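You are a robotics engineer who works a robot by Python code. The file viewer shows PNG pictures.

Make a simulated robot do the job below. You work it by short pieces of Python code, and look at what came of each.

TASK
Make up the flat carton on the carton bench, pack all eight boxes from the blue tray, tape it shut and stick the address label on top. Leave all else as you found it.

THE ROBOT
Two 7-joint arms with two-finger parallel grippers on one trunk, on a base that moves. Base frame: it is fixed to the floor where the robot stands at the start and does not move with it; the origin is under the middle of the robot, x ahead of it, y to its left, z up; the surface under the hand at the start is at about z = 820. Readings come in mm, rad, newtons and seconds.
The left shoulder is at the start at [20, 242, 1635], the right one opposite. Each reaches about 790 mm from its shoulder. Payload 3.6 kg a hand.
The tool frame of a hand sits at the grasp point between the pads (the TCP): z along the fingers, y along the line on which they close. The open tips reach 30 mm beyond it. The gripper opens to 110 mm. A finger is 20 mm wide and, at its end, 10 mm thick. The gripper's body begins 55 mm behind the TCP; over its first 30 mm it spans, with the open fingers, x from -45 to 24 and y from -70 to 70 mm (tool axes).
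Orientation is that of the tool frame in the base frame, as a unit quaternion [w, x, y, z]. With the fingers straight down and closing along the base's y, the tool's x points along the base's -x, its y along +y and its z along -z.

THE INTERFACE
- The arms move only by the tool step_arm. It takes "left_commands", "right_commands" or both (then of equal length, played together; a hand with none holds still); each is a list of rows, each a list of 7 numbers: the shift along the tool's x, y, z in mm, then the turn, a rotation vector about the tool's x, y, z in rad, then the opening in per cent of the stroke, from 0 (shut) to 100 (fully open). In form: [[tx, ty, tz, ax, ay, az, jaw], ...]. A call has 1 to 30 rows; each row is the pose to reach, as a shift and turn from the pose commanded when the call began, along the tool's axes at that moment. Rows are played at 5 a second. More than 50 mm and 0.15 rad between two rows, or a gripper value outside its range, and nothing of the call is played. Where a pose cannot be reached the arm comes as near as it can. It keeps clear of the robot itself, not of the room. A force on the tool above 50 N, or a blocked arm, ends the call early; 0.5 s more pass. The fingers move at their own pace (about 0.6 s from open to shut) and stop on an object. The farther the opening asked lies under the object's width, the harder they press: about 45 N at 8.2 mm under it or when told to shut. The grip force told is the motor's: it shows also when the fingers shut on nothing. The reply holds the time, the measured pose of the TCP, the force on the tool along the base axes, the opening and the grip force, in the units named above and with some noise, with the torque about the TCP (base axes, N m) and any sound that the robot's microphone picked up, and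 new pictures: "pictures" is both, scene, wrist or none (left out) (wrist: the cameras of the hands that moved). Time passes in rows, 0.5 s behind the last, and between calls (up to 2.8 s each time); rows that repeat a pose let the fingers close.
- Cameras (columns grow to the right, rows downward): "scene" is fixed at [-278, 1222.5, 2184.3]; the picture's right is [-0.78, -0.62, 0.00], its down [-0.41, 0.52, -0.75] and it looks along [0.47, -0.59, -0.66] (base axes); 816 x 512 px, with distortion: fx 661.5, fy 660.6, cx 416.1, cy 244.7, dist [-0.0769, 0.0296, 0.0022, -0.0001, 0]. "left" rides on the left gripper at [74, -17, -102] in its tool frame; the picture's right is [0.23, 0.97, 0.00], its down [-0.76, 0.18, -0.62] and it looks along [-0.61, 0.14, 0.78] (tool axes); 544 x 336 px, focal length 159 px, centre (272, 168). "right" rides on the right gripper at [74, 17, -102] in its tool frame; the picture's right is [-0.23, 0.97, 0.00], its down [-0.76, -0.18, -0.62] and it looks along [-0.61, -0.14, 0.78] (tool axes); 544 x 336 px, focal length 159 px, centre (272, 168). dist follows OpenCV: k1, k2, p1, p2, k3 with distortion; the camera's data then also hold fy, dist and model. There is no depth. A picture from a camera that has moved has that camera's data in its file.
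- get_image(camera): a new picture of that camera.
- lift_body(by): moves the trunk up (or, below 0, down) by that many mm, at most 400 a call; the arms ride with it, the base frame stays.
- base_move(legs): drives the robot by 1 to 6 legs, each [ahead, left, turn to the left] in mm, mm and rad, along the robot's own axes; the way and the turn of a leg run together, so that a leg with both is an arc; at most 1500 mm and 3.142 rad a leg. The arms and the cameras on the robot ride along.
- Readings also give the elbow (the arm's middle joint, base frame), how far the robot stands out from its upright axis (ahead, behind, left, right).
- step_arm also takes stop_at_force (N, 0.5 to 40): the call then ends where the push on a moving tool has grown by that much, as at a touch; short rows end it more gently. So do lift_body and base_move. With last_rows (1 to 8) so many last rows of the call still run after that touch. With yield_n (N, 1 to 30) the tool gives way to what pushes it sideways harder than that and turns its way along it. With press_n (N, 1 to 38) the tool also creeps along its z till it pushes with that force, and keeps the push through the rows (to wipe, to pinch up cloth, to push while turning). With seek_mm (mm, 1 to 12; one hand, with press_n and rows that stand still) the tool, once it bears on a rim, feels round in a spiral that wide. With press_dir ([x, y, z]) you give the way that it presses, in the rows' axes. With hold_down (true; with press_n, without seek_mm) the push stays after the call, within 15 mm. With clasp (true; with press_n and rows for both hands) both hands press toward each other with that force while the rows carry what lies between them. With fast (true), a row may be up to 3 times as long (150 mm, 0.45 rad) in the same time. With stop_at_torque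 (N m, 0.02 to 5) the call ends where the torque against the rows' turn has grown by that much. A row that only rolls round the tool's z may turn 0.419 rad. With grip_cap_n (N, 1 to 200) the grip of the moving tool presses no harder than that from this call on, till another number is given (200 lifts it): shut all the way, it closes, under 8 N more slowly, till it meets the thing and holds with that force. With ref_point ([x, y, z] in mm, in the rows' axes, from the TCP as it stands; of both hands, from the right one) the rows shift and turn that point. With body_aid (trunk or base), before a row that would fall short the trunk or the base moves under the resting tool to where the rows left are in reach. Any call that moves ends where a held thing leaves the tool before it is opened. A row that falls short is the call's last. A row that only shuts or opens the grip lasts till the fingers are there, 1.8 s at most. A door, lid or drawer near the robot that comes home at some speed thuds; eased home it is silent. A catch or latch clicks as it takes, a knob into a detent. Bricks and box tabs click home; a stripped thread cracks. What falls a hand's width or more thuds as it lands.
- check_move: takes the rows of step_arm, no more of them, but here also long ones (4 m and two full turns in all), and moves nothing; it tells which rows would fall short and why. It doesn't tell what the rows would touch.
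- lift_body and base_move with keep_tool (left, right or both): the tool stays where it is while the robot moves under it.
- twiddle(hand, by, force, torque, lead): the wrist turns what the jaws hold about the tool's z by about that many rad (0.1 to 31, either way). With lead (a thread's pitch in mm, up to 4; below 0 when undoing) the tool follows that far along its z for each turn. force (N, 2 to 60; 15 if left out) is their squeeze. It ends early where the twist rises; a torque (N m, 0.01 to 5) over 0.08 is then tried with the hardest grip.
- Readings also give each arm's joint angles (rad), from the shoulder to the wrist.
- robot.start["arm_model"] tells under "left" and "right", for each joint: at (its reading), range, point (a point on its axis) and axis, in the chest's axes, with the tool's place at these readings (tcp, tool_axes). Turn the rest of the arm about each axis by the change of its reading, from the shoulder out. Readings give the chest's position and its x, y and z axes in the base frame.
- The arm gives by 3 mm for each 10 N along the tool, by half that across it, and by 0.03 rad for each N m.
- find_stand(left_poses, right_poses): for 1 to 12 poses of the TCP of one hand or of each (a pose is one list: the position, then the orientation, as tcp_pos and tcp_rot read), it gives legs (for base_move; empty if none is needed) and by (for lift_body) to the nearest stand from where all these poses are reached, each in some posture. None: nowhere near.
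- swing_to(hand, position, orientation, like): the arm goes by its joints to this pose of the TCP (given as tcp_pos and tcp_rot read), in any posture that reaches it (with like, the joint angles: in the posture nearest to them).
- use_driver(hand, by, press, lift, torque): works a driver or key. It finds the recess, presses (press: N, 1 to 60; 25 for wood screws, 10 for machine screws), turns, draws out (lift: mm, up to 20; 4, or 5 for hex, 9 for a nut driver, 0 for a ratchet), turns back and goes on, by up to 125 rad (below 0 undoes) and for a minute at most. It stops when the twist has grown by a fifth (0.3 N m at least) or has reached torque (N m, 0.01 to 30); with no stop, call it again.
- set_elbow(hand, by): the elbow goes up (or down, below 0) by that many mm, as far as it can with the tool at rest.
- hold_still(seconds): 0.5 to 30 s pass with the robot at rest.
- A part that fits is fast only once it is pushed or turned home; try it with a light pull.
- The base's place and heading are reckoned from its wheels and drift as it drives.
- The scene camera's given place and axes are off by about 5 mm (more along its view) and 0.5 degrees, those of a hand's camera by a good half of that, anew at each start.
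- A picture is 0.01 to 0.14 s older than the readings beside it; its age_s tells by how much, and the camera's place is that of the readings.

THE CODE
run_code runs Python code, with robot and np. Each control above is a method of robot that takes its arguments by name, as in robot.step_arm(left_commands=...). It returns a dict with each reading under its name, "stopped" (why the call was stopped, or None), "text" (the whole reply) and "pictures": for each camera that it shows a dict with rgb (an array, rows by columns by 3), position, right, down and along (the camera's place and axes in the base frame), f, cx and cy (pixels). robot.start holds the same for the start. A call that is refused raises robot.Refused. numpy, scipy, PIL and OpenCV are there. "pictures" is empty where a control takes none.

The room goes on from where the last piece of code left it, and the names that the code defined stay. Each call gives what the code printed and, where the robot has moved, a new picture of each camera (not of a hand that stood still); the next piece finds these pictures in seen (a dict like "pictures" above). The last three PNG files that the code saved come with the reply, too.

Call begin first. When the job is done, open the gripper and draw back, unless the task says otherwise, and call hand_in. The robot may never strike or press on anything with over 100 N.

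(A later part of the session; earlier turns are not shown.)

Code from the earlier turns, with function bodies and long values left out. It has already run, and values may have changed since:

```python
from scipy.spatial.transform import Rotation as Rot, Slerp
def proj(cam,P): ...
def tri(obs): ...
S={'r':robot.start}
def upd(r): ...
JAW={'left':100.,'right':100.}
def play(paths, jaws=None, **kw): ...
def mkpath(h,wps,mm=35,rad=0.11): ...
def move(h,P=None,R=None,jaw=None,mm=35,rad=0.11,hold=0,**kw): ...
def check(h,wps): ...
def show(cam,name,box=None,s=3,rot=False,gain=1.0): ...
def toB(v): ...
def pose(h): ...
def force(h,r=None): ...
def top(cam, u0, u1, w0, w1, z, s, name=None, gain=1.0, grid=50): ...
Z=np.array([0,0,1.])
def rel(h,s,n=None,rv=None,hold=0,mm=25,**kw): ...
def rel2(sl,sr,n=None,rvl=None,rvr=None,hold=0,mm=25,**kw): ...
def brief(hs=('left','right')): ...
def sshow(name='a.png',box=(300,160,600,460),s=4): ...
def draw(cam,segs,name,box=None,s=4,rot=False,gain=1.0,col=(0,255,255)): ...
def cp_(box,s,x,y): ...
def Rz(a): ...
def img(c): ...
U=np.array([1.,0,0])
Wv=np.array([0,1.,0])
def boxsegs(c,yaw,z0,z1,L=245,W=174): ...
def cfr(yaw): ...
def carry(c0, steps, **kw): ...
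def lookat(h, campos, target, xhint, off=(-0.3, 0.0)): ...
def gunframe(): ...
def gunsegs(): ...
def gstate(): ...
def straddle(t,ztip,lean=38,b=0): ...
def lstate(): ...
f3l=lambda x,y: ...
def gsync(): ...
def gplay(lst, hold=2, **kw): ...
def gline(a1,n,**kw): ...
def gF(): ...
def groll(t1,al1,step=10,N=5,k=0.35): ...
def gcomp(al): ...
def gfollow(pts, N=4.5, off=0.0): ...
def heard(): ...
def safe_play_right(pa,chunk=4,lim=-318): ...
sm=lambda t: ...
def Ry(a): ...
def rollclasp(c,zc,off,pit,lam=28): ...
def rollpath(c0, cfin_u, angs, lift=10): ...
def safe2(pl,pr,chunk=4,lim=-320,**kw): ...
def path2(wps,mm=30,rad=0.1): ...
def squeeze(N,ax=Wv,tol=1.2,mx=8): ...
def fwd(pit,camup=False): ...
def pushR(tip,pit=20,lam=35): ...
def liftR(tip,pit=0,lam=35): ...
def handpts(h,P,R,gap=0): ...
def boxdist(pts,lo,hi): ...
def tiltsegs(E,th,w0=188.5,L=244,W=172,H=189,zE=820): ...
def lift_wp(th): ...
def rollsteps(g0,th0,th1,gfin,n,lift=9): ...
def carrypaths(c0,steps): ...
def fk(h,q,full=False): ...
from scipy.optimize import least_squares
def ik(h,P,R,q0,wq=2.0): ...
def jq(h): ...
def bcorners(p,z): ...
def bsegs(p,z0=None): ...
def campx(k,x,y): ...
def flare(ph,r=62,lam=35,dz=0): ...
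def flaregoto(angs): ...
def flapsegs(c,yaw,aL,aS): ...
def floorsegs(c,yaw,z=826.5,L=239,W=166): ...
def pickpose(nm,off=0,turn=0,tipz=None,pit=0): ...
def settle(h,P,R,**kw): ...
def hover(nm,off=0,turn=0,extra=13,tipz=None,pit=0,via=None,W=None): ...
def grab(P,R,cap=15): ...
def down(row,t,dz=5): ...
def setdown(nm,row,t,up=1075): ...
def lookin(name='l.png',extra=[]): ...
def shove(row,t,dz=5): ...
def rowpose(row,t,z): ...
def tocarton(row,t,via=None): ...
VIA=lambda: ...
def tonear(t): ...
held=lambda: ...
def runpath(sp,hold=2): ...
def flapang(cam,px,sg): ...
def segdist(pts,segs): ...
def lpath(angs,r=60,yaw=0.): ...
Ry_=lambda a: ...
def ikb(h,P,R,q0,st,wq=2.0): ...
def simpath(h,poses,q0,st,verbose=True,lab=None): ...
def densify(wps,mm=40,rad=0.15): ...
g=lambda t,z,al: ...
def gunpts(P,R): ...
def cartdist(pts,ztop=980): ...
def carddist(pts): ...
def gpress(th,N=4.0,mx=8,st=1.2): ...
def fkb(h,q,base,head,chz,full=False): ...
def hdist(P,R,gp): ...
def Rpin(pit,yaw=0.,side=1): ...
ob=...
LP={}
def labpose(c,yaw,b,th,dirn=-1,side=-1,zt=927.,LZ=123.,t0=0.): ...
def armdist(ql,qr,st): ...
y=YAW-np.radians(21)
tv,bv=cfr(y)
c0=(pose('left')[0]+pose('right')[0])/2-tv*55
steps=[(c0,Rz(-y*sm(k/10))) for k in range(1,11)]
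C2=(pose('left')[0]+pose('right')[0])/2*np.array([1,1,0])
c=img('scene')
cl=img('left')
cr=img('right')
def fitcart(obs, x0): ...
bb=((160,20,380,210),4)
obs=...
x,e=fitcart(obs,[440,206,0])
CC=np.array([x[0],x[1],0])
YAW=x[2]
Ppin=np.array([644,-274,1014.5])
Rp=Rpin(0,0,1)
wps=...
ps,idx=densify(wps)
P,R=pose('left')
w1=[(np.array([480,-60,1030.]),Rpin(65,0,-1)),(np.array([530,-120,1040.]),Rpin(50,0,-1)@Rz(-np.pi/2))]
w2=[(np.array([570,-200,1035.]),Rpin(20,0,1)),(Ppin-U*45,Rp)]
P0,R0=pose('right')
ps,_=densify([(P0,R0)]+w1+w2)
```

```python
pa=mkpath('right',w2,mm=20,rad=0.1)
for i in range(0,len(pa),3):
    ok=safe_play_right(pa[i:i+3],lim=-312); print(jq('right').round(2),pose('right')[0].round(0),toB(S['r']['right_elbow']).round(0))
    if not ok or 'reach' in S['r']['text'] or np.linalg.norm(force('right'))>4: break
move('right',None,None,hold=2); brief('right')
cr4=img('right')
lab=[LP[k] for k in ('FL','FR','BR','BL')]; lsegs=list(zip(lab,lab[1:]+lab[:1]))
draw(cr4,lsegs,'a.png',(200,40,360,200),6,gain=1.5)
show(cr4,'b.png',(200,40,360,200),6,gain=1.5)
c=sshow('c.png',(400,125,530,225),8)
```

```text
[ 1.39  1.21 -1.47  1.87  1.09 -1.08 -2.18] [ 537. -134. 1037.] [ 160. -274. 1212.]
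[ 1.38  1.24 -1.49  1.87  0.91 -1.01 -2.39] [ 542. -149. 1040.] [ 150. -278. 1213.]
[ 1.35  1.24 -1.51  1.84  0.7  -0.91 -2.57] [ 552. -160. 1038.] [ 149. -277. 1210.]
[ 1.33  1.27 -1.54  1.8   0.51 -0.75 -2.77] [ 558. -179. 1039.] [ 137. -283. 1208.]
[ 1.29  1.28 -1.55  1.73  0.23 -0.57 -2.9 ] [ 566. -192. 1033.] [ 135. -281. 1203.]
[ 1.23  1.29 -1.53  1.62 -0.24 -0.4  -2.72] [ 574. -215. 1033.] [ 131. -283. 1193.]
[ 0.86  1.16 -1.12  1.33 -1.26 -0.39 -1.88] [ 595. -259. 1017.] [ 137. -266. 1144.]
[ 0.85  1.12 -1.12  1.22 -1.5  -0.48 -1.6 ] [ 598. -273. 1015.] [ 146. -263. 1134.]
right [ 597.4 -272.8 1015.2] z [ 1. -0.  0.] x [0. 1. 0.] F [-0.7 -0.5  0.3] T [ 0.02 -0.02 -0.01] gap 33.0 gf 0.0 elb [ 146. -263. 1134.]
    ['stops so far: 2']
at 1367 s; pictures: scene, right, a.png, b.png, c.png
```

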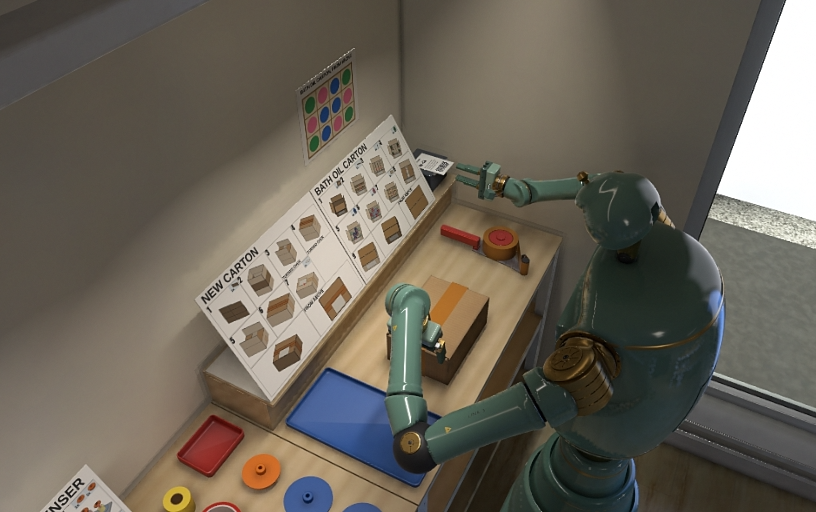

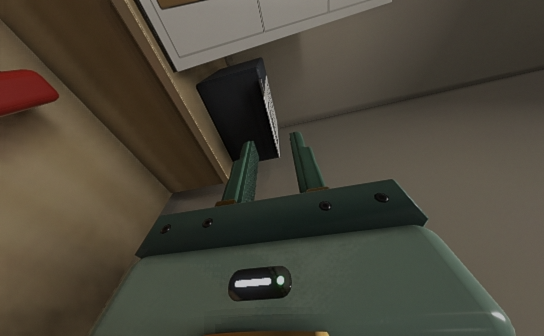

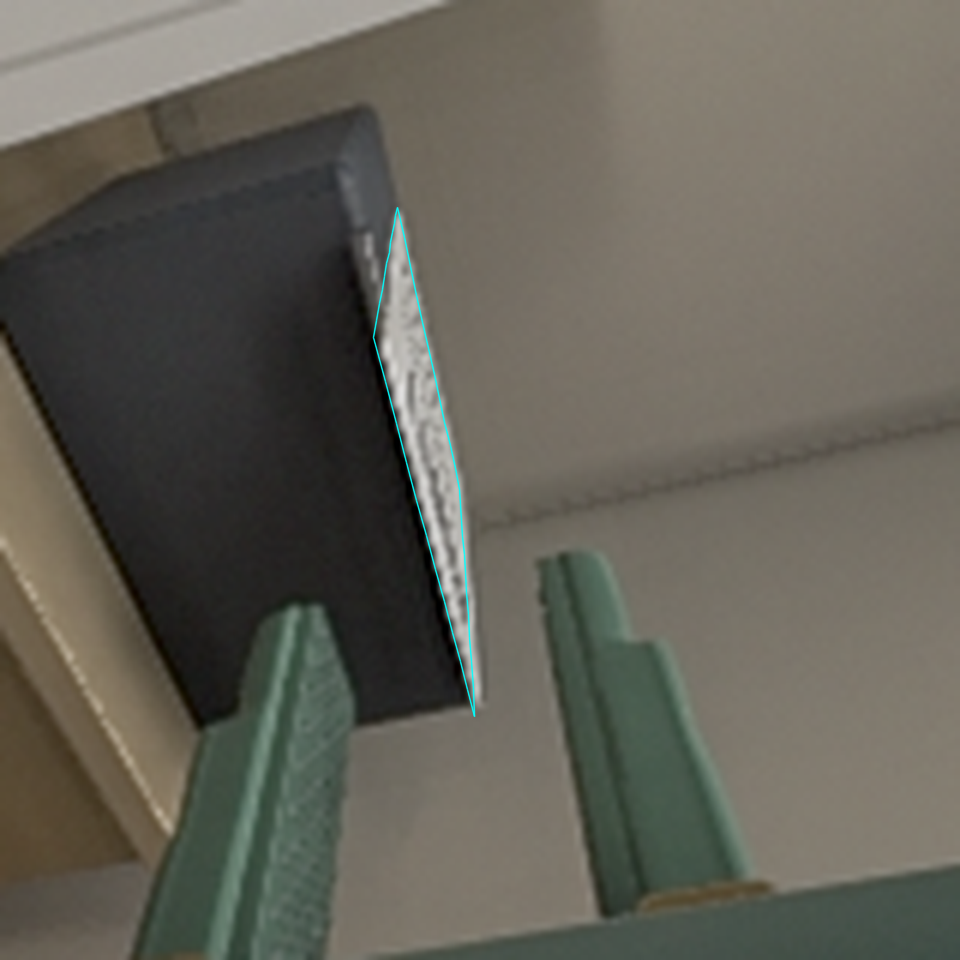

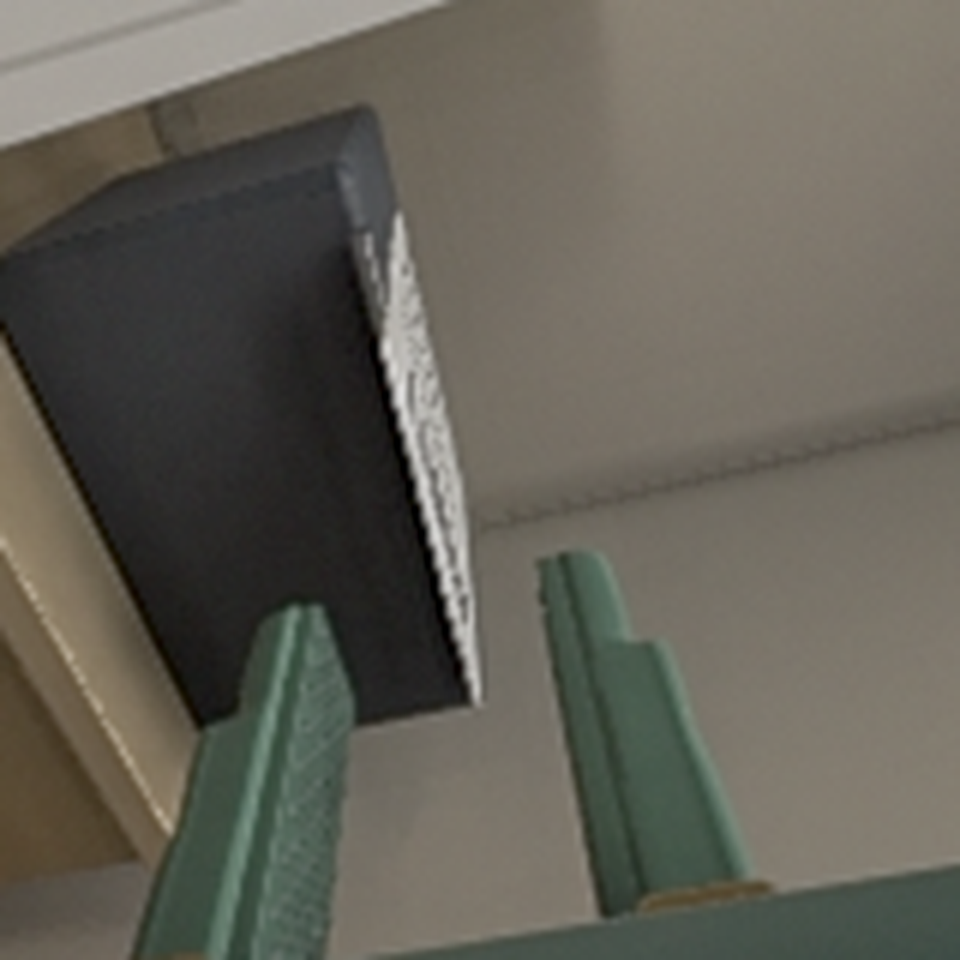

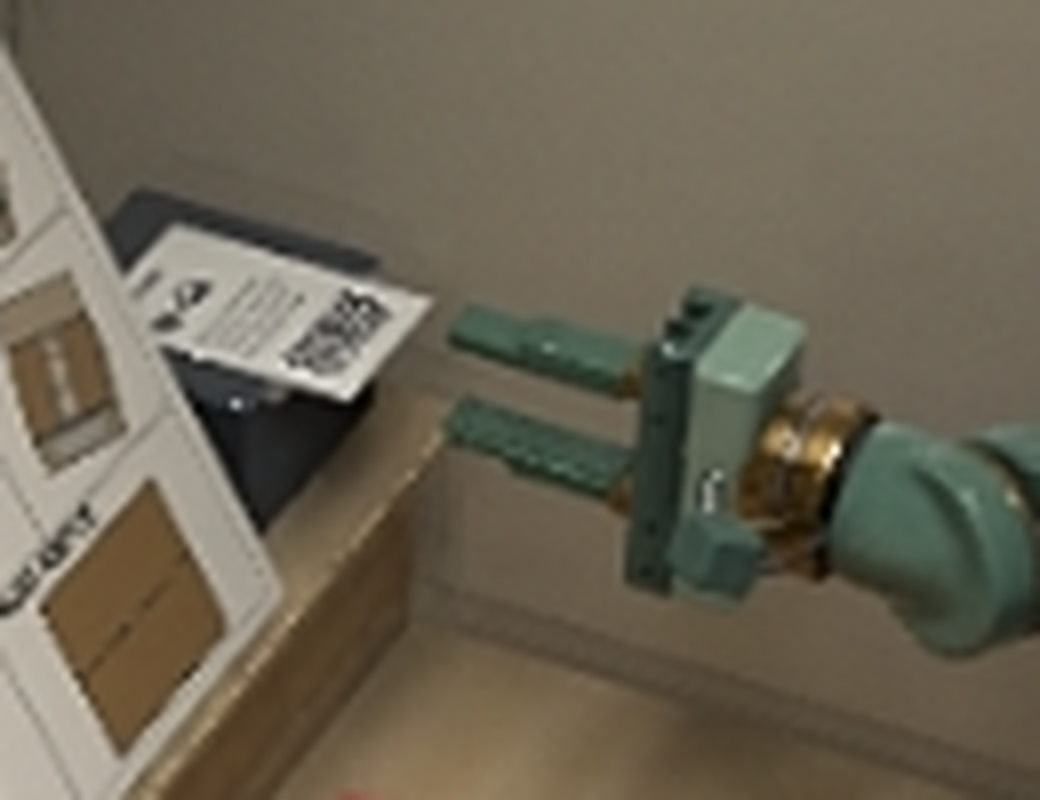

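```python
b4=((200,40,360,200),6)
ob['FL'].append((cr4,b4,381,340)); ob['FR'].append((cr4,b4,479,708)); ob['BL'].append((cr4,b4,398,210)); ob['blkTL'].append((cr4,b4,338,166)); ob['bar'].append((cr4,b4,364,230))
for k in ('FL','FR','BL','blkTL','bar'):
    P,e=tri([(cm,*cp_(*b,x,y)) for cm,b,x,y in ob[k]]); LP[k]=P; print(k,P.round(1),e)
fm=(LP['FL']+LP['FR'])/2
Ppin=np.array([fm[0]+17-30,fm[1],fm[2]+0.3]); print(Ppin)
JAW['right']=22
r=move('right',Ppin-U*14,Rp,mm=8,hold=2); brief('right')
r=move('right',Ppin,Rp,mm=3,hold=3,stop_at_force=2.5); brief('right')
cr5=img('right'); lab=[LP[k] for k in ('FL','FR','BR','BL')]; lsegs=list(zip(lab,lab[1:]+lab[:1]))
draw(cr5,lsegs,'a.png',(200,40,360,200),6,gain=1.5)
c=sshow('c.png',(400,125,530,225),8)
```

```text
FL [ 655.  -236.2 1015. ] [1.2, 0.7, 0.5, 0.4]
FR [ 657.8 -312.  1014.9] [0.8, 0.6, 1.3]
BL [ 768.2 -234.9 1015.8] [1.0, 0.3, 0.5, 0.3]
blkTL [ 688.5 -215.8 1012. ] [1.3, 0.7, 1.3, 0.3]
bar [ 679.4 -224.8 1014.1] [1.3, 0.7, 2.2, 0.6]
[ 643.398 -274.1   1015.238]
right [ 630.7 -275.7 1015.6] z [ 1.  0. -0.] x [-0.  1. -0.] F [-0.8 -0.7  0.2] T [ 0.01 -0.01  0.  ] gap 24.0 gf 0.1 elb [ 176. -244. 1131.]
    ['stops so far: 2']
right [ 643.8 -273.2 1015. ] z [ 1. -0.  0.] x [0. 1. 0.] F [1.1 0.9 0. ] T [ 0.   -0.03  0.  ] gap 24.0 gf 0.1 elb [ 191. -231. 1128.]
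    ['stops so far: 2']
at 1370 s; pictures: scene, right, a.png, c.png
```

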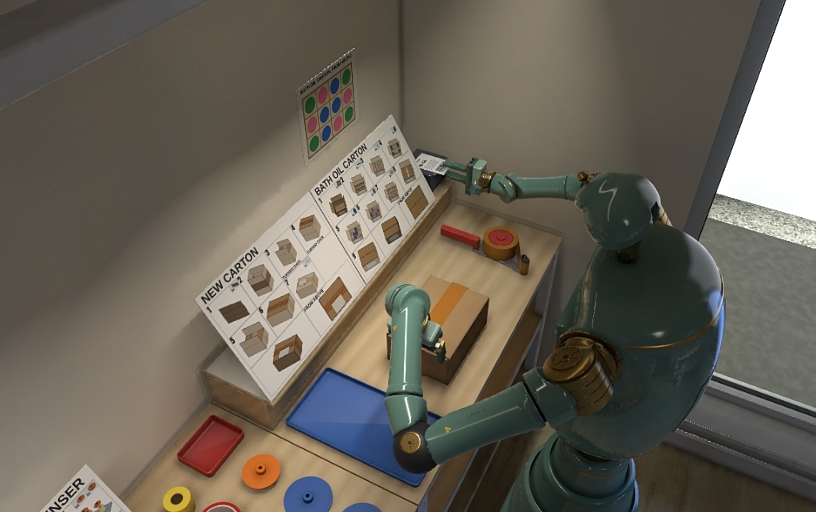

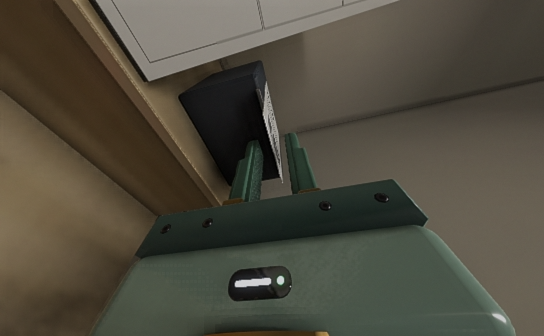

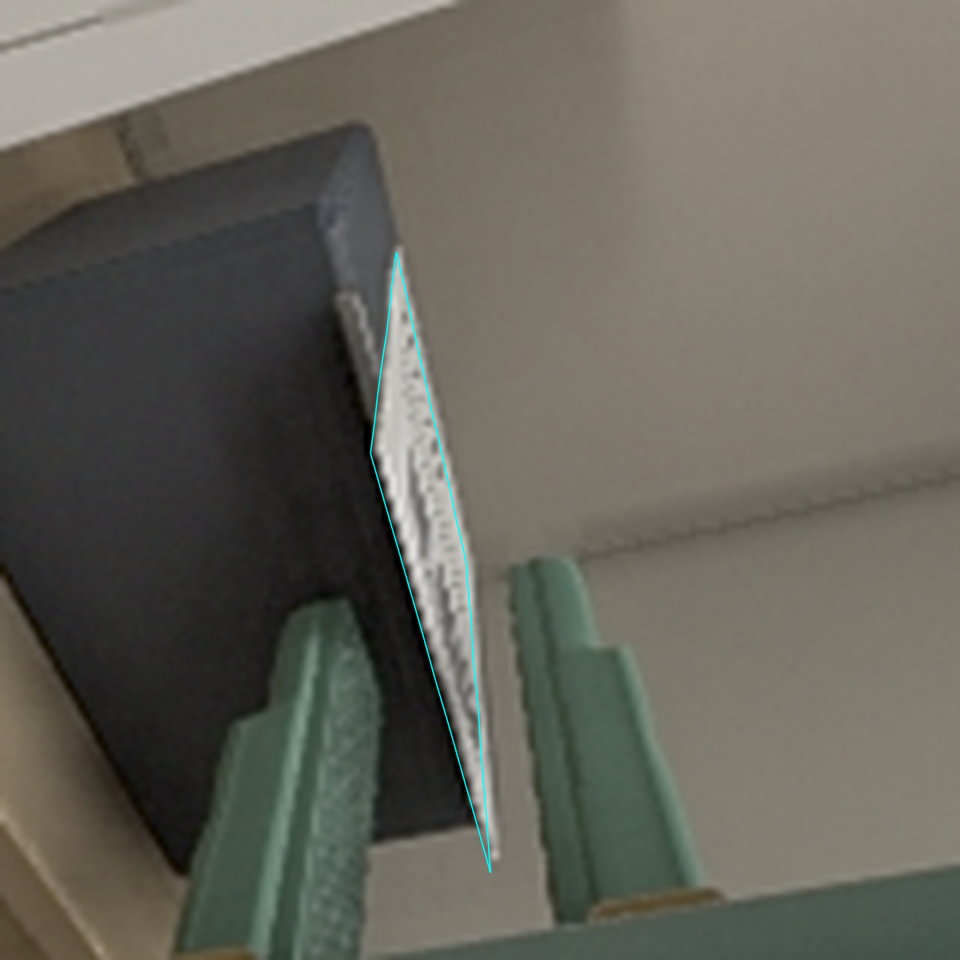

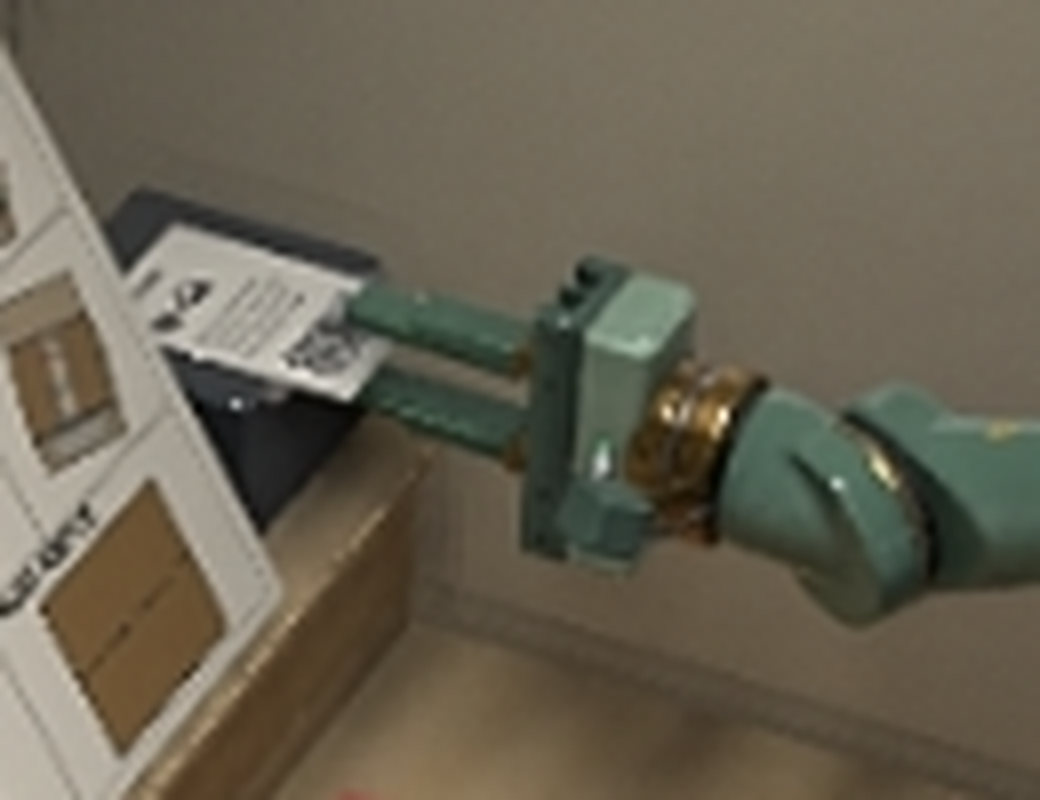

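```python
rows=[[0,0,0,0,0,0,float(j)] for j in (17,12,8,5,2,0,0,0,0,0)]
r=upd(robot.step_arm(right_commands=rows,grip_cap_n=25)); JAW['right']=0; brief('right')
PL0,RL0=pose('right')
cr6=img('right'); draw(cr6,lsegs,'a.png',(200,40,360,200),6,gain=1.5)
c=sshow('c.png',(400,125,530,225),8)
```

```text
right [ 642.6 -273.9 1014.4] z [ 1. -0.  0.] x [0. 1. 0.] F [-0.9 -0.8  2.8] T [-0.04 -0.04  0.  ] gap 0.0 gf 15.9 elb [ 191. -231. 1128.]
    ['stops so far: 2']
at 1373 s; pictures: scene, right, a.png, c.png
```

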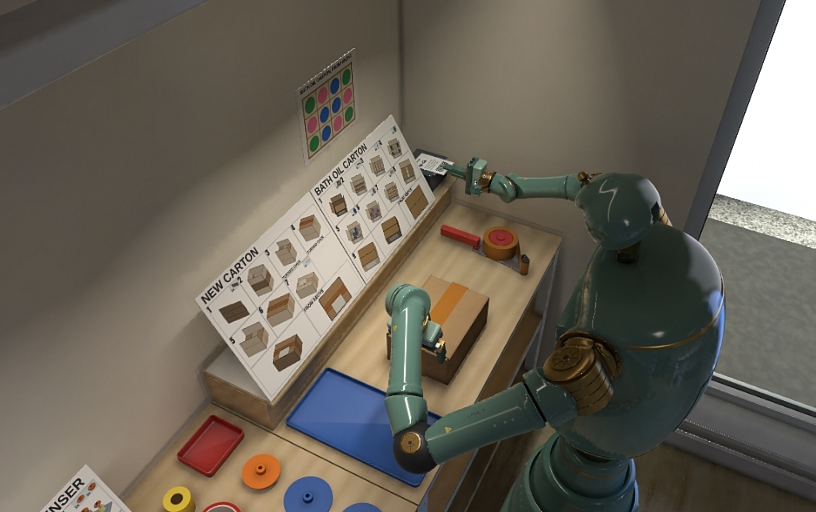

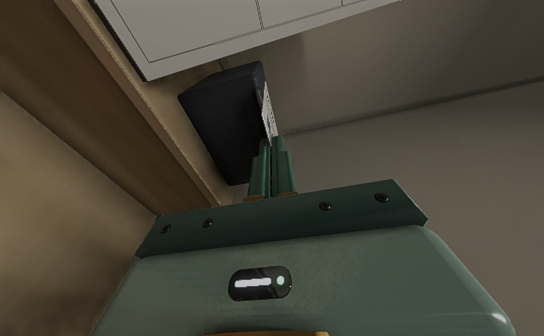

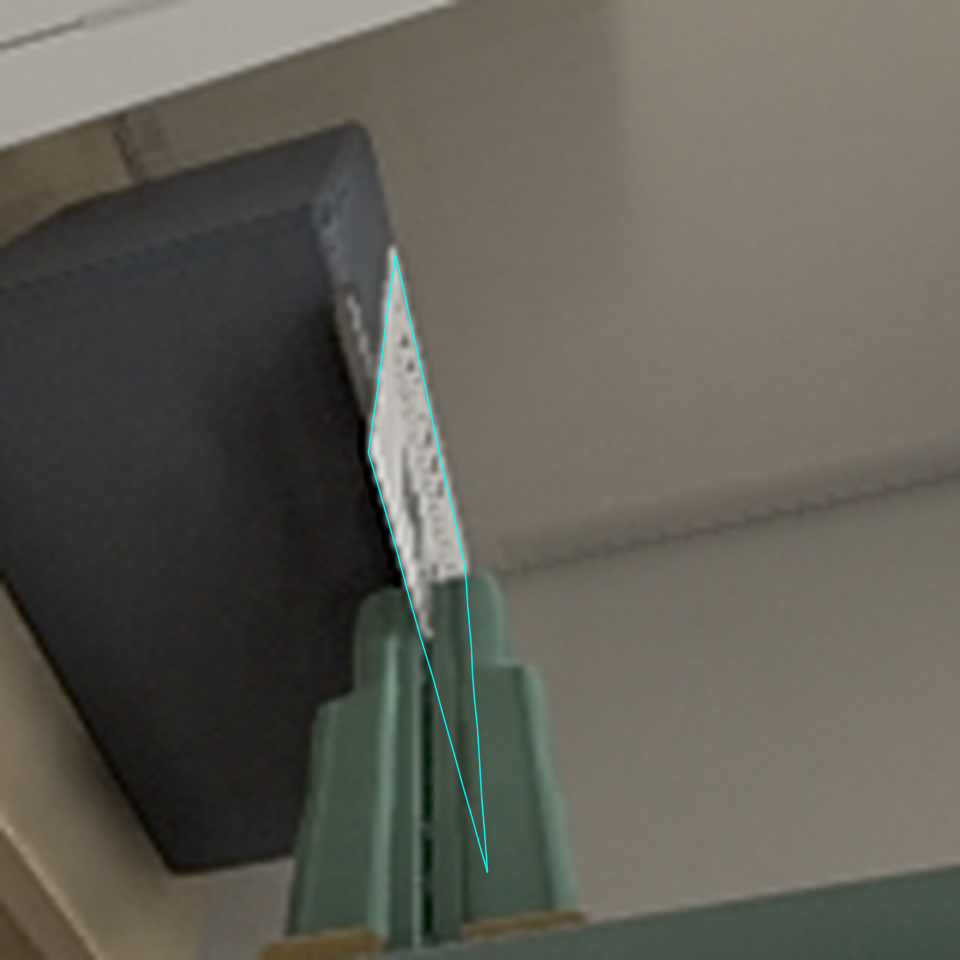

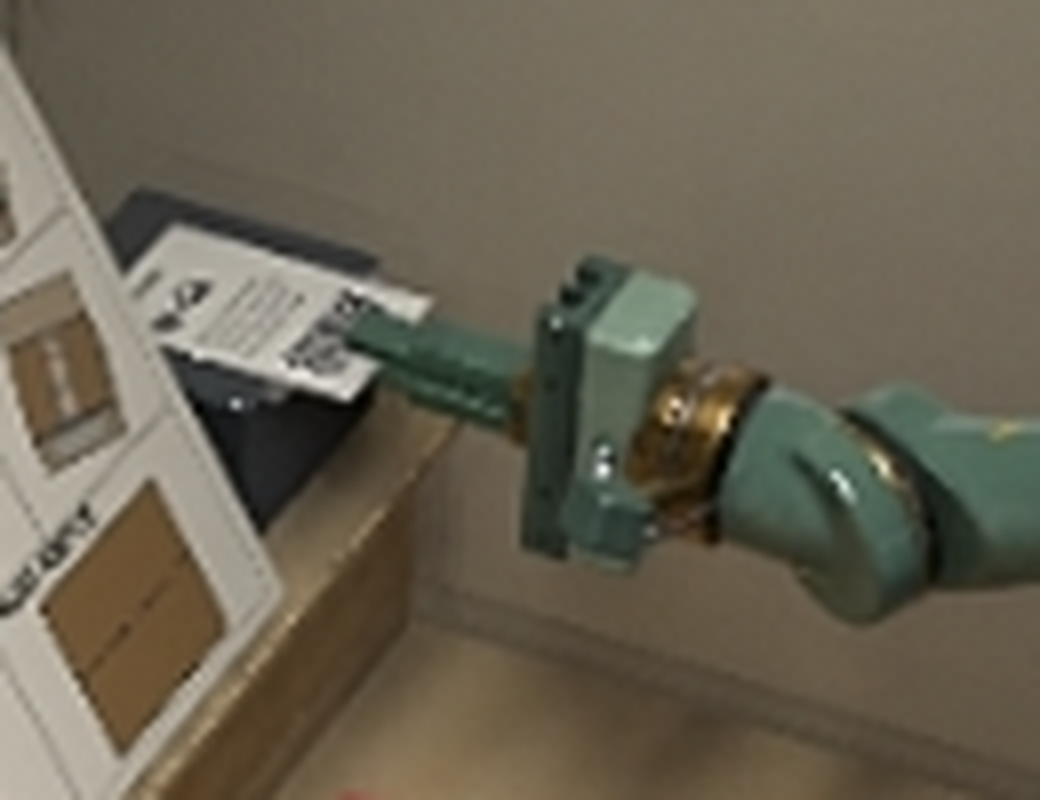

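```python
rel('right',Z*1.0,n=1,hold=3); brief('right')
for k in range(5):
    r=rel('right',-U*2.0+Z*0.5,n=1,hold=3); print(pose('right')[0].round(1),force('right').round(1),S['r']['right_gripper_force'],[l for l in r['text'].split('\n') if 'heard' in l or 'held' in l])
    if np.linalg.norm(force('right'))>9 or r['stopped']: break
cr7=img('right'); draw(cr7,lsegs,'a.png',(200,40,360,200),6,gain=1.5)
c=sshow('c.png',(400,125,530,225),8)
```

```text
right [ 642.6 -273.8 1014.5] z [ 1. -0.  0.] x [ 0.  1. -0.] F [ 0.2 -0.5 -0.8] T [ 0.02  0.04 -0.04] gap 0.0 gf 16.0 elb [ 189. -234. 1128.]
    ['stops so far: 2']
[ 642.6 -273.8 1014.5] [ 3.6 -2.  -0.5] 15.9 []
[ 639.4 -274.  1017.9] [ 0.1 -0.5 -0.4] 15.7 []
[ 637.6 -273.6 1017.4] [ 0.1 -0.7  0.1] 16.1 []
[ 634.1 -272.1 1015.8] [ 0.1 -0.9  0.8] 16.0 []
[ 633.6 -274.  1018.3] [0.7 0.4 0.4] 15.4 []
at 1379 s; pictures: scene, right, a.png, c.png
```

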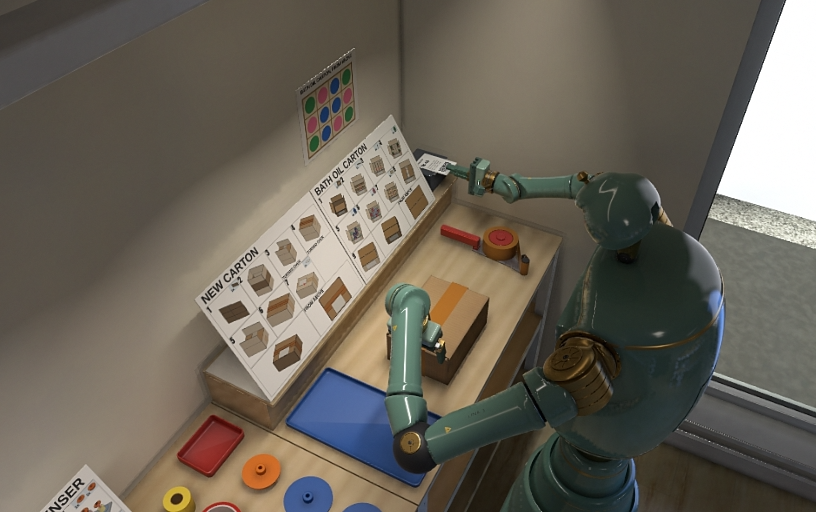

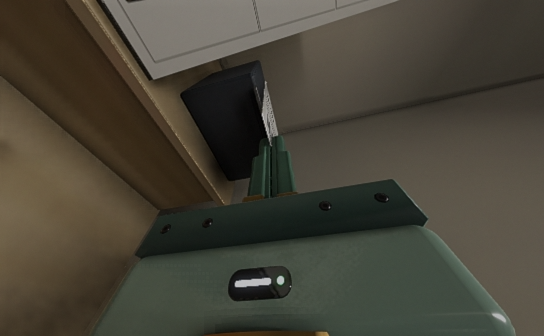

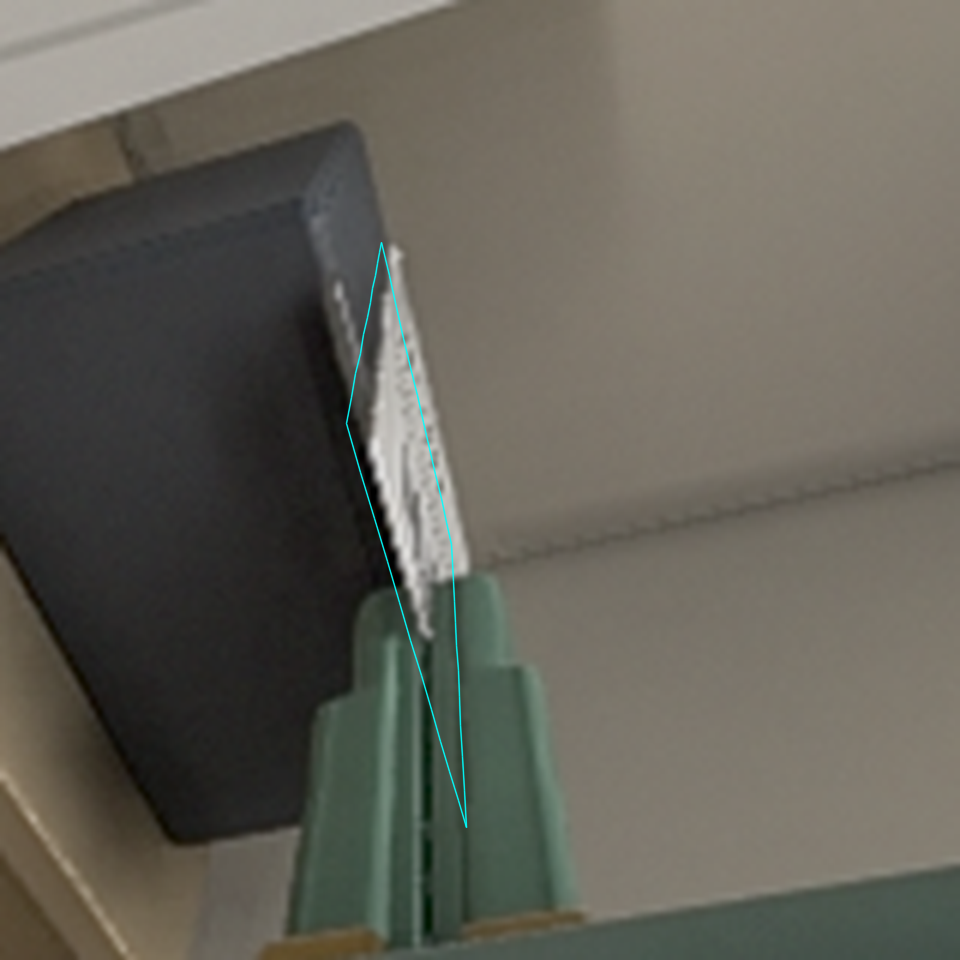

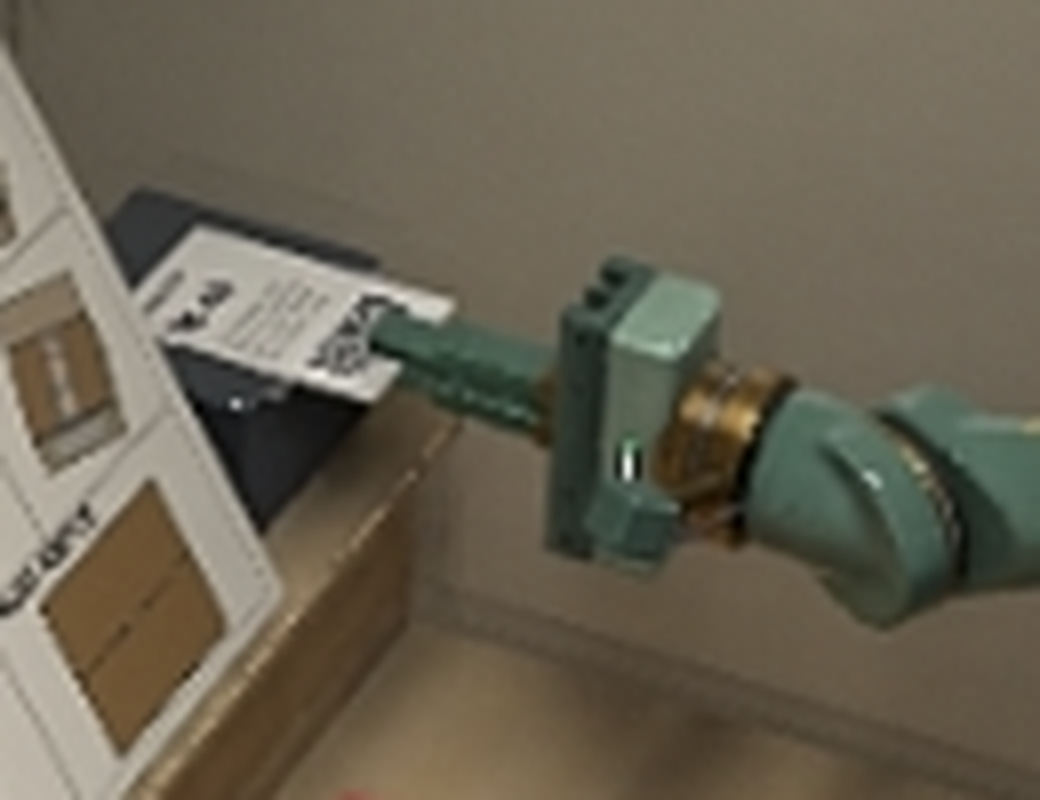

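```python
LT=np.array([RL0.T@(LP[k]-PL0) for k in ('FL','FR','BR','BL')]); print(LT.round(1))
def labpts(P,R): return P+LT@R.T
def labsegs():
    p=labpts(*pose('right')); return list(zip(p,np.roll(p,-1,0)))
LZ=LT[2:,2].mean(); print(LZ)
wps=[(np.array([620,-274,1028.]),Rp),(np.array([560,-262,1035.]),Rpin(0,np.radians(2),1)),(np.array([525,-170,1035.]),Rpin(0,np.radians(22),1)),(np.array([485,-50,1030.]),Rpin(0,np.radians(48),1)),(np.array([435,60,1020.]),Rpin(5,np.radians(75),1)),labpose(CC,YAW,-43,10,1,1,zt=985,LZ=LZ)]
print(check('right',wps+[labpose(CC,YAW,-43,10,1,1,LZ=LZ)]))
pa=mkpath('right',wps,mm=18,rad=0.07)
for P,R in pa[::3]+[pa[-1]]:
    l=labpts(P,R); l=np.vstack([np.linspace(a,b,6) for a,b in zip(l,np.roll(l,-1,0))]); p=np.vstack([handpts('right',P,R,0),l]); q_=p[p[:,1]>-215]
    print(P.round(0),'card %.0f carton %.0f left %.0f'%(carddist(q_-U*15) if len(q_) else 999,cartdist(p,927),np.linalg.norm(p[:,None]-handpts('left',*pose('left'),100)[None],axis=2).min()))
```

```text
[[ 37.8   0.5  12.4]
 [-38.    0.5  15.3]
 [-36.2   0.3 128.5]
 [ 39.4   1.  125.5]]
126.99873531526201
every row is in reach
[ 620. -274. 1028.] card 146 carton 266 left 535
[ 575. -265. 1033.] card 189 carton 262 left 528
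[ 548. -231. 1035.] card 28 carton 243 left 506
[ 531. -185. 1035.] card 35 carton 220 left 480
[ 515. -140. 1034.] card 51 carton 186 left 442
[ 500.  -95. 1032.] card 69 carton 135 left 377
[ 485.  -50. 1030.] card 90 carton 106 left 315
[ 464.   -3. 1026.] card 118 carton 95 left 256
[ 442.   44. 1021.] card 150 carton 83 left 206
[ 419.   91. 1015.] card 175 carton 57 left 165
[ 396.  138. 1007.] card 184 carton 24 left 118
[ 396.  138. 1007.] card 184 carton 24 left 118
at 1379 s; pictures: scene
```

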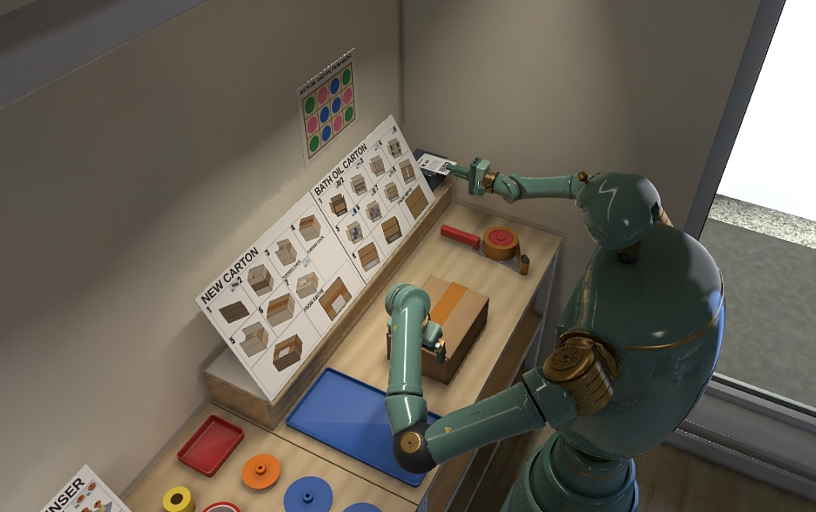

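```python
for i in range(0,len(pa),4):
    ok=safe_play_right(pa[i:i+4],lim=-312); print(jq('right').round(2),pose('right')[0].round(0),toB(S['r']['right_elbow']).round(0),S['r']['right_gripper_force'])
    if not ok or 'reach' in S['r']['text'] or 'left the tool' in S['r']['text'] or np.linalg.norm(force('right'))>4: break
move('right',None,None,hold=2); brief()
cl=img('left'); cr=img('right'); c=img('scene')
draw(cr,labsegs()+boxsegs(CC,YAW,823,926),'a.png',(100,0,400,230),3.3,gain=1.3)
draw(c,labsegs()+boxsegs(CC,YAW,823,926),'c.png',(390,230,540,380),6)
```

```text
[ 0.8   1.23 -1.11  1.4  -1.36 -0.48 -1.72] [ 574. -263. 1034.] [ 122. -279. 1150.] 14.9
[ 0.77  1.3  -1.16  1.53 -1.61 -0.55 -1.46] [ 543. -216. 1032.] [ 103. -284. 1167.] 16.0
[ 0.81  1.33 -1.23  1.63 -1.91 -0.58 -1.2 ] [ 519. -156. 1034.] [ 100. -291. 1171.] 15.3
[ 0.89  1.31 -1.33  1.69 -2.2  -0.62 -0.96] [ 499.  -93. 1032.] [ 107. -286. 1173.] 15.8
[ 0.99  1.26 -1.43  1.7  -2.45 -0.71 -0.72] [ 477.  -36. 1030.] [ 125. -280. 1172.] 15.8
[ 1.17  1.17 -1.62  1.7  -2.68 -0.79 -0.5 ] [ 453.   31. 1023.] [ 159. -268. 1175.] 15.7
[ 1.47  1.05 -2.    1.76 -2.64 -0.84 -0.53] [ 416.   90. 1014.] [ 197. -250. 1199.] 16.1
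[ 1.55  0.91 -2.1   1.76 -2.67 -0.83 -0.51] [ 397.  137. 1006.] [ 235. -223. 1204.] 15.6
left [ 395.4  398.3 1027.8] z [-0.   -0.27 -0.96] x [-0.01  0.96 -0.27] F [-0.1  1.3  0.3] T [-0.02  0.01  0.04] gap 98.9 gf 0.0 elb [ 244.  680. 1121.]
right [ 397.7  136.9 1005.9] z [ 0.    0.98 -0.17] x [-1.  0.  0.] F [0.2 0.6 0.9] T [-0.04 -0.   -0.02] gap 0.0 gf 15.6 elb [ 235. -223. 1204.]
    ['stops so far: 2']
at 1389 s; pictures: scene, right, a.png, c.png
```

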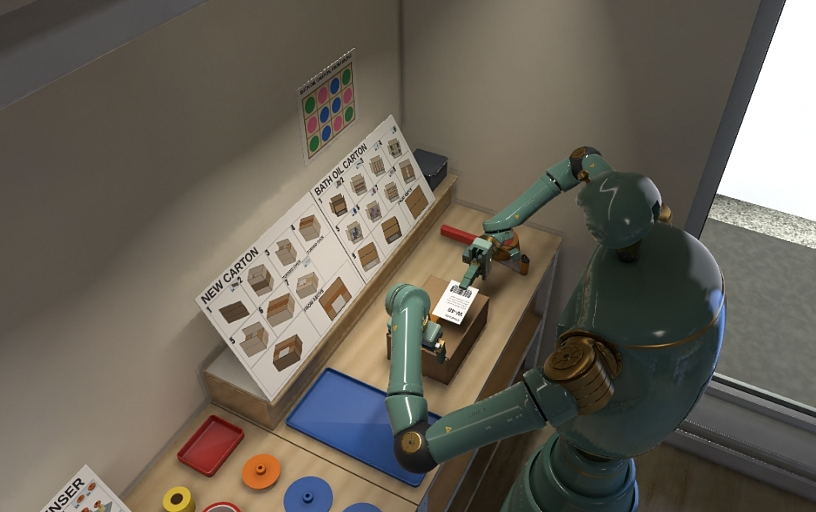

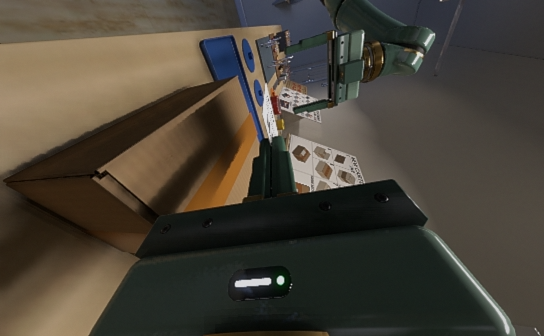

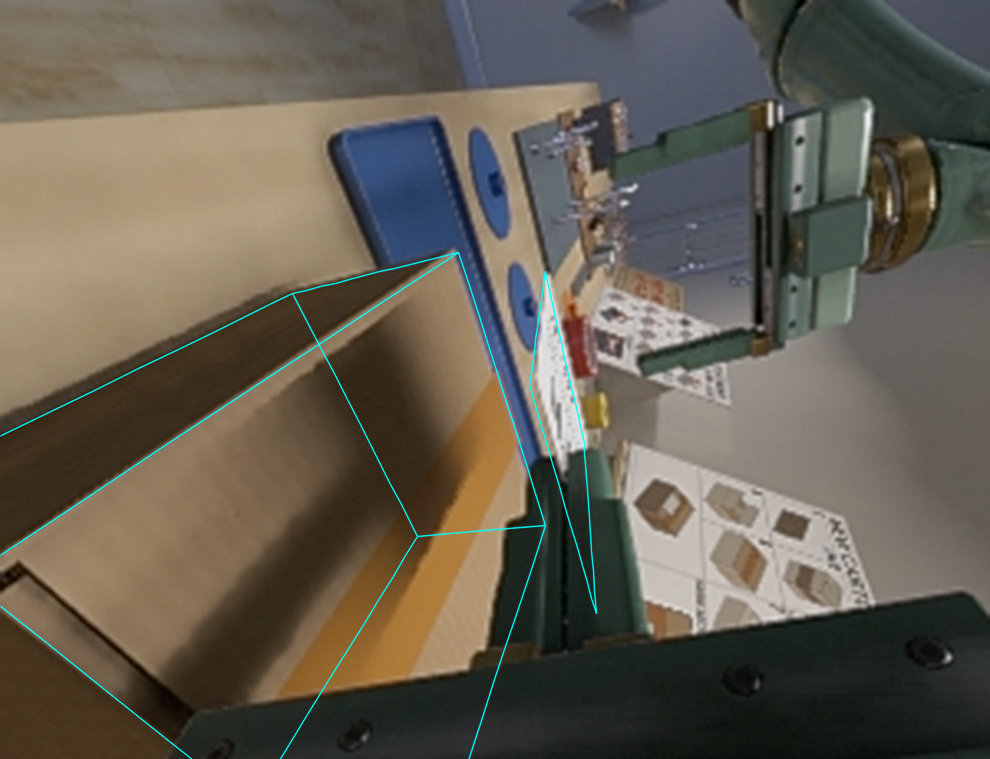

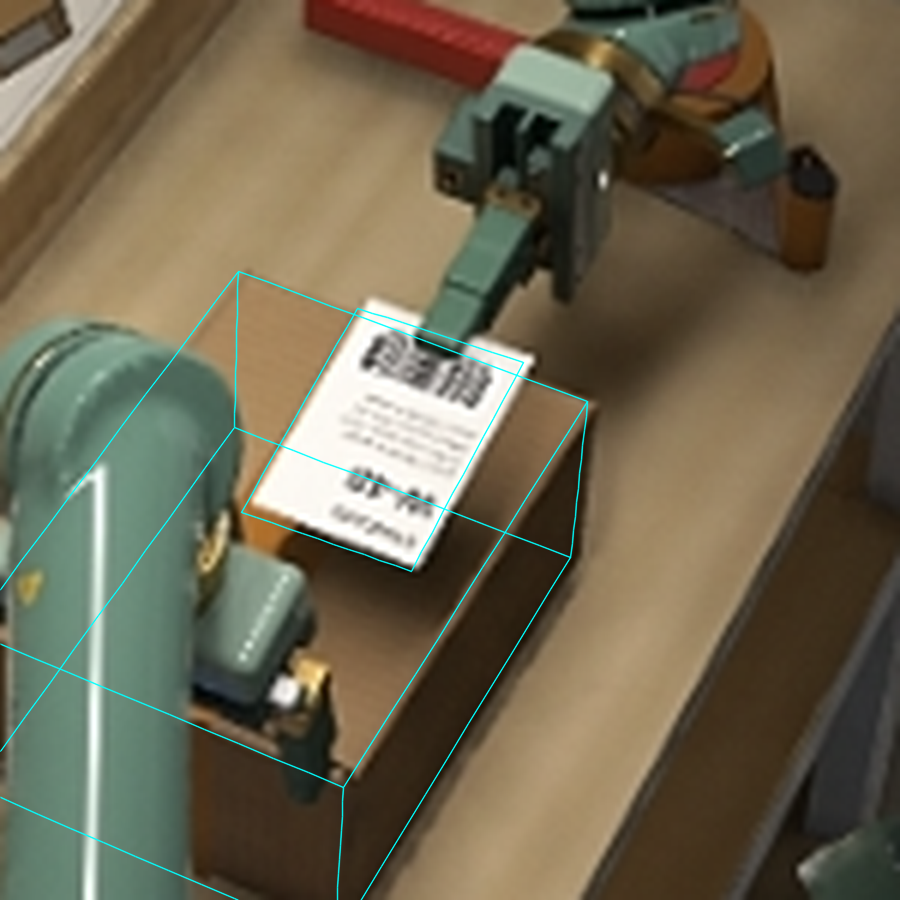

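```python
def labtarget(b,zt,th=10,t0=-2.,dyaw=0.):
    _,R=labpose(CC,YAW+dyaw,b,th,1,1)
    ax=LT[2:].mean(0)-LT[:2].mean(0); a=np.arctan2(ax[0],ax[2]); R=R@Rot.from_rotvec([0,-a,0]).as_matrix()
    tv,bv=cfr(YAW); far=CC+tv*(t0+56.5)+bv*b+Z*zt
    return far-R@LT[2:].mean(0),R
P,R=labtarget(-42.5,935); print((labpts(P,R)-CC).round(1), cartdist(handpts('right',*labtarget(-42.5,927),0),927))
ok=safe_play_right(mkpath('right',[labtarget(-42.5,965)],mm=10))
r=move('right',P,R,mm=5,hold=2,stop_at_force=3); brief('right')
Pv,Rv=straddle(75,985,lean=35,b=-42)
pa=mkpath('left',[(Pv,Rv)],mm=20); play({'left':pa+[pa[-1]]*2}); brief('left')
cl=img('left'); cr=img('right'); c=img('scene')
draw(cl,labsegs()+boxsegs(CC,YAW,823,926),'a.png',(150,0,400,190),4,gain=1.1)
top(cl,330,550,60,350,930,3.4,'b.png',grid=50)
```

```text
[[-80.8 -57.3 954.7]
 [ -4.9 -56.1 954.4]
 [ -4.3  55.4 934.5]
 [-79.9  54.2 935.5]] 4.759482017050232
right [398.4 135.3 957.5] z [ 0.03  0.98 -0.18] x [-1.    0.03 -0.  ] F [ 0.2  0.4 -0.5] T [-0.01 -0.02 -0.01] gap 0.0 gf 14.9 elb [ 240. -214. 1175.]
    ['stops so far: 2']
left [ 400.   289.3 1014.2] z [-0.   -0.57 -0.82] x [ 0.01  0.82 -0.57] F [-0.9 -1.2 -0.2] T [-0.04  0.02  0.02] gap 98.9 gf 0.1 elb [ 245.  615. 1056.]
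    ['stops so far: 2']
at 1394 s; pictures: scene, right, left, a.png, b.png
```

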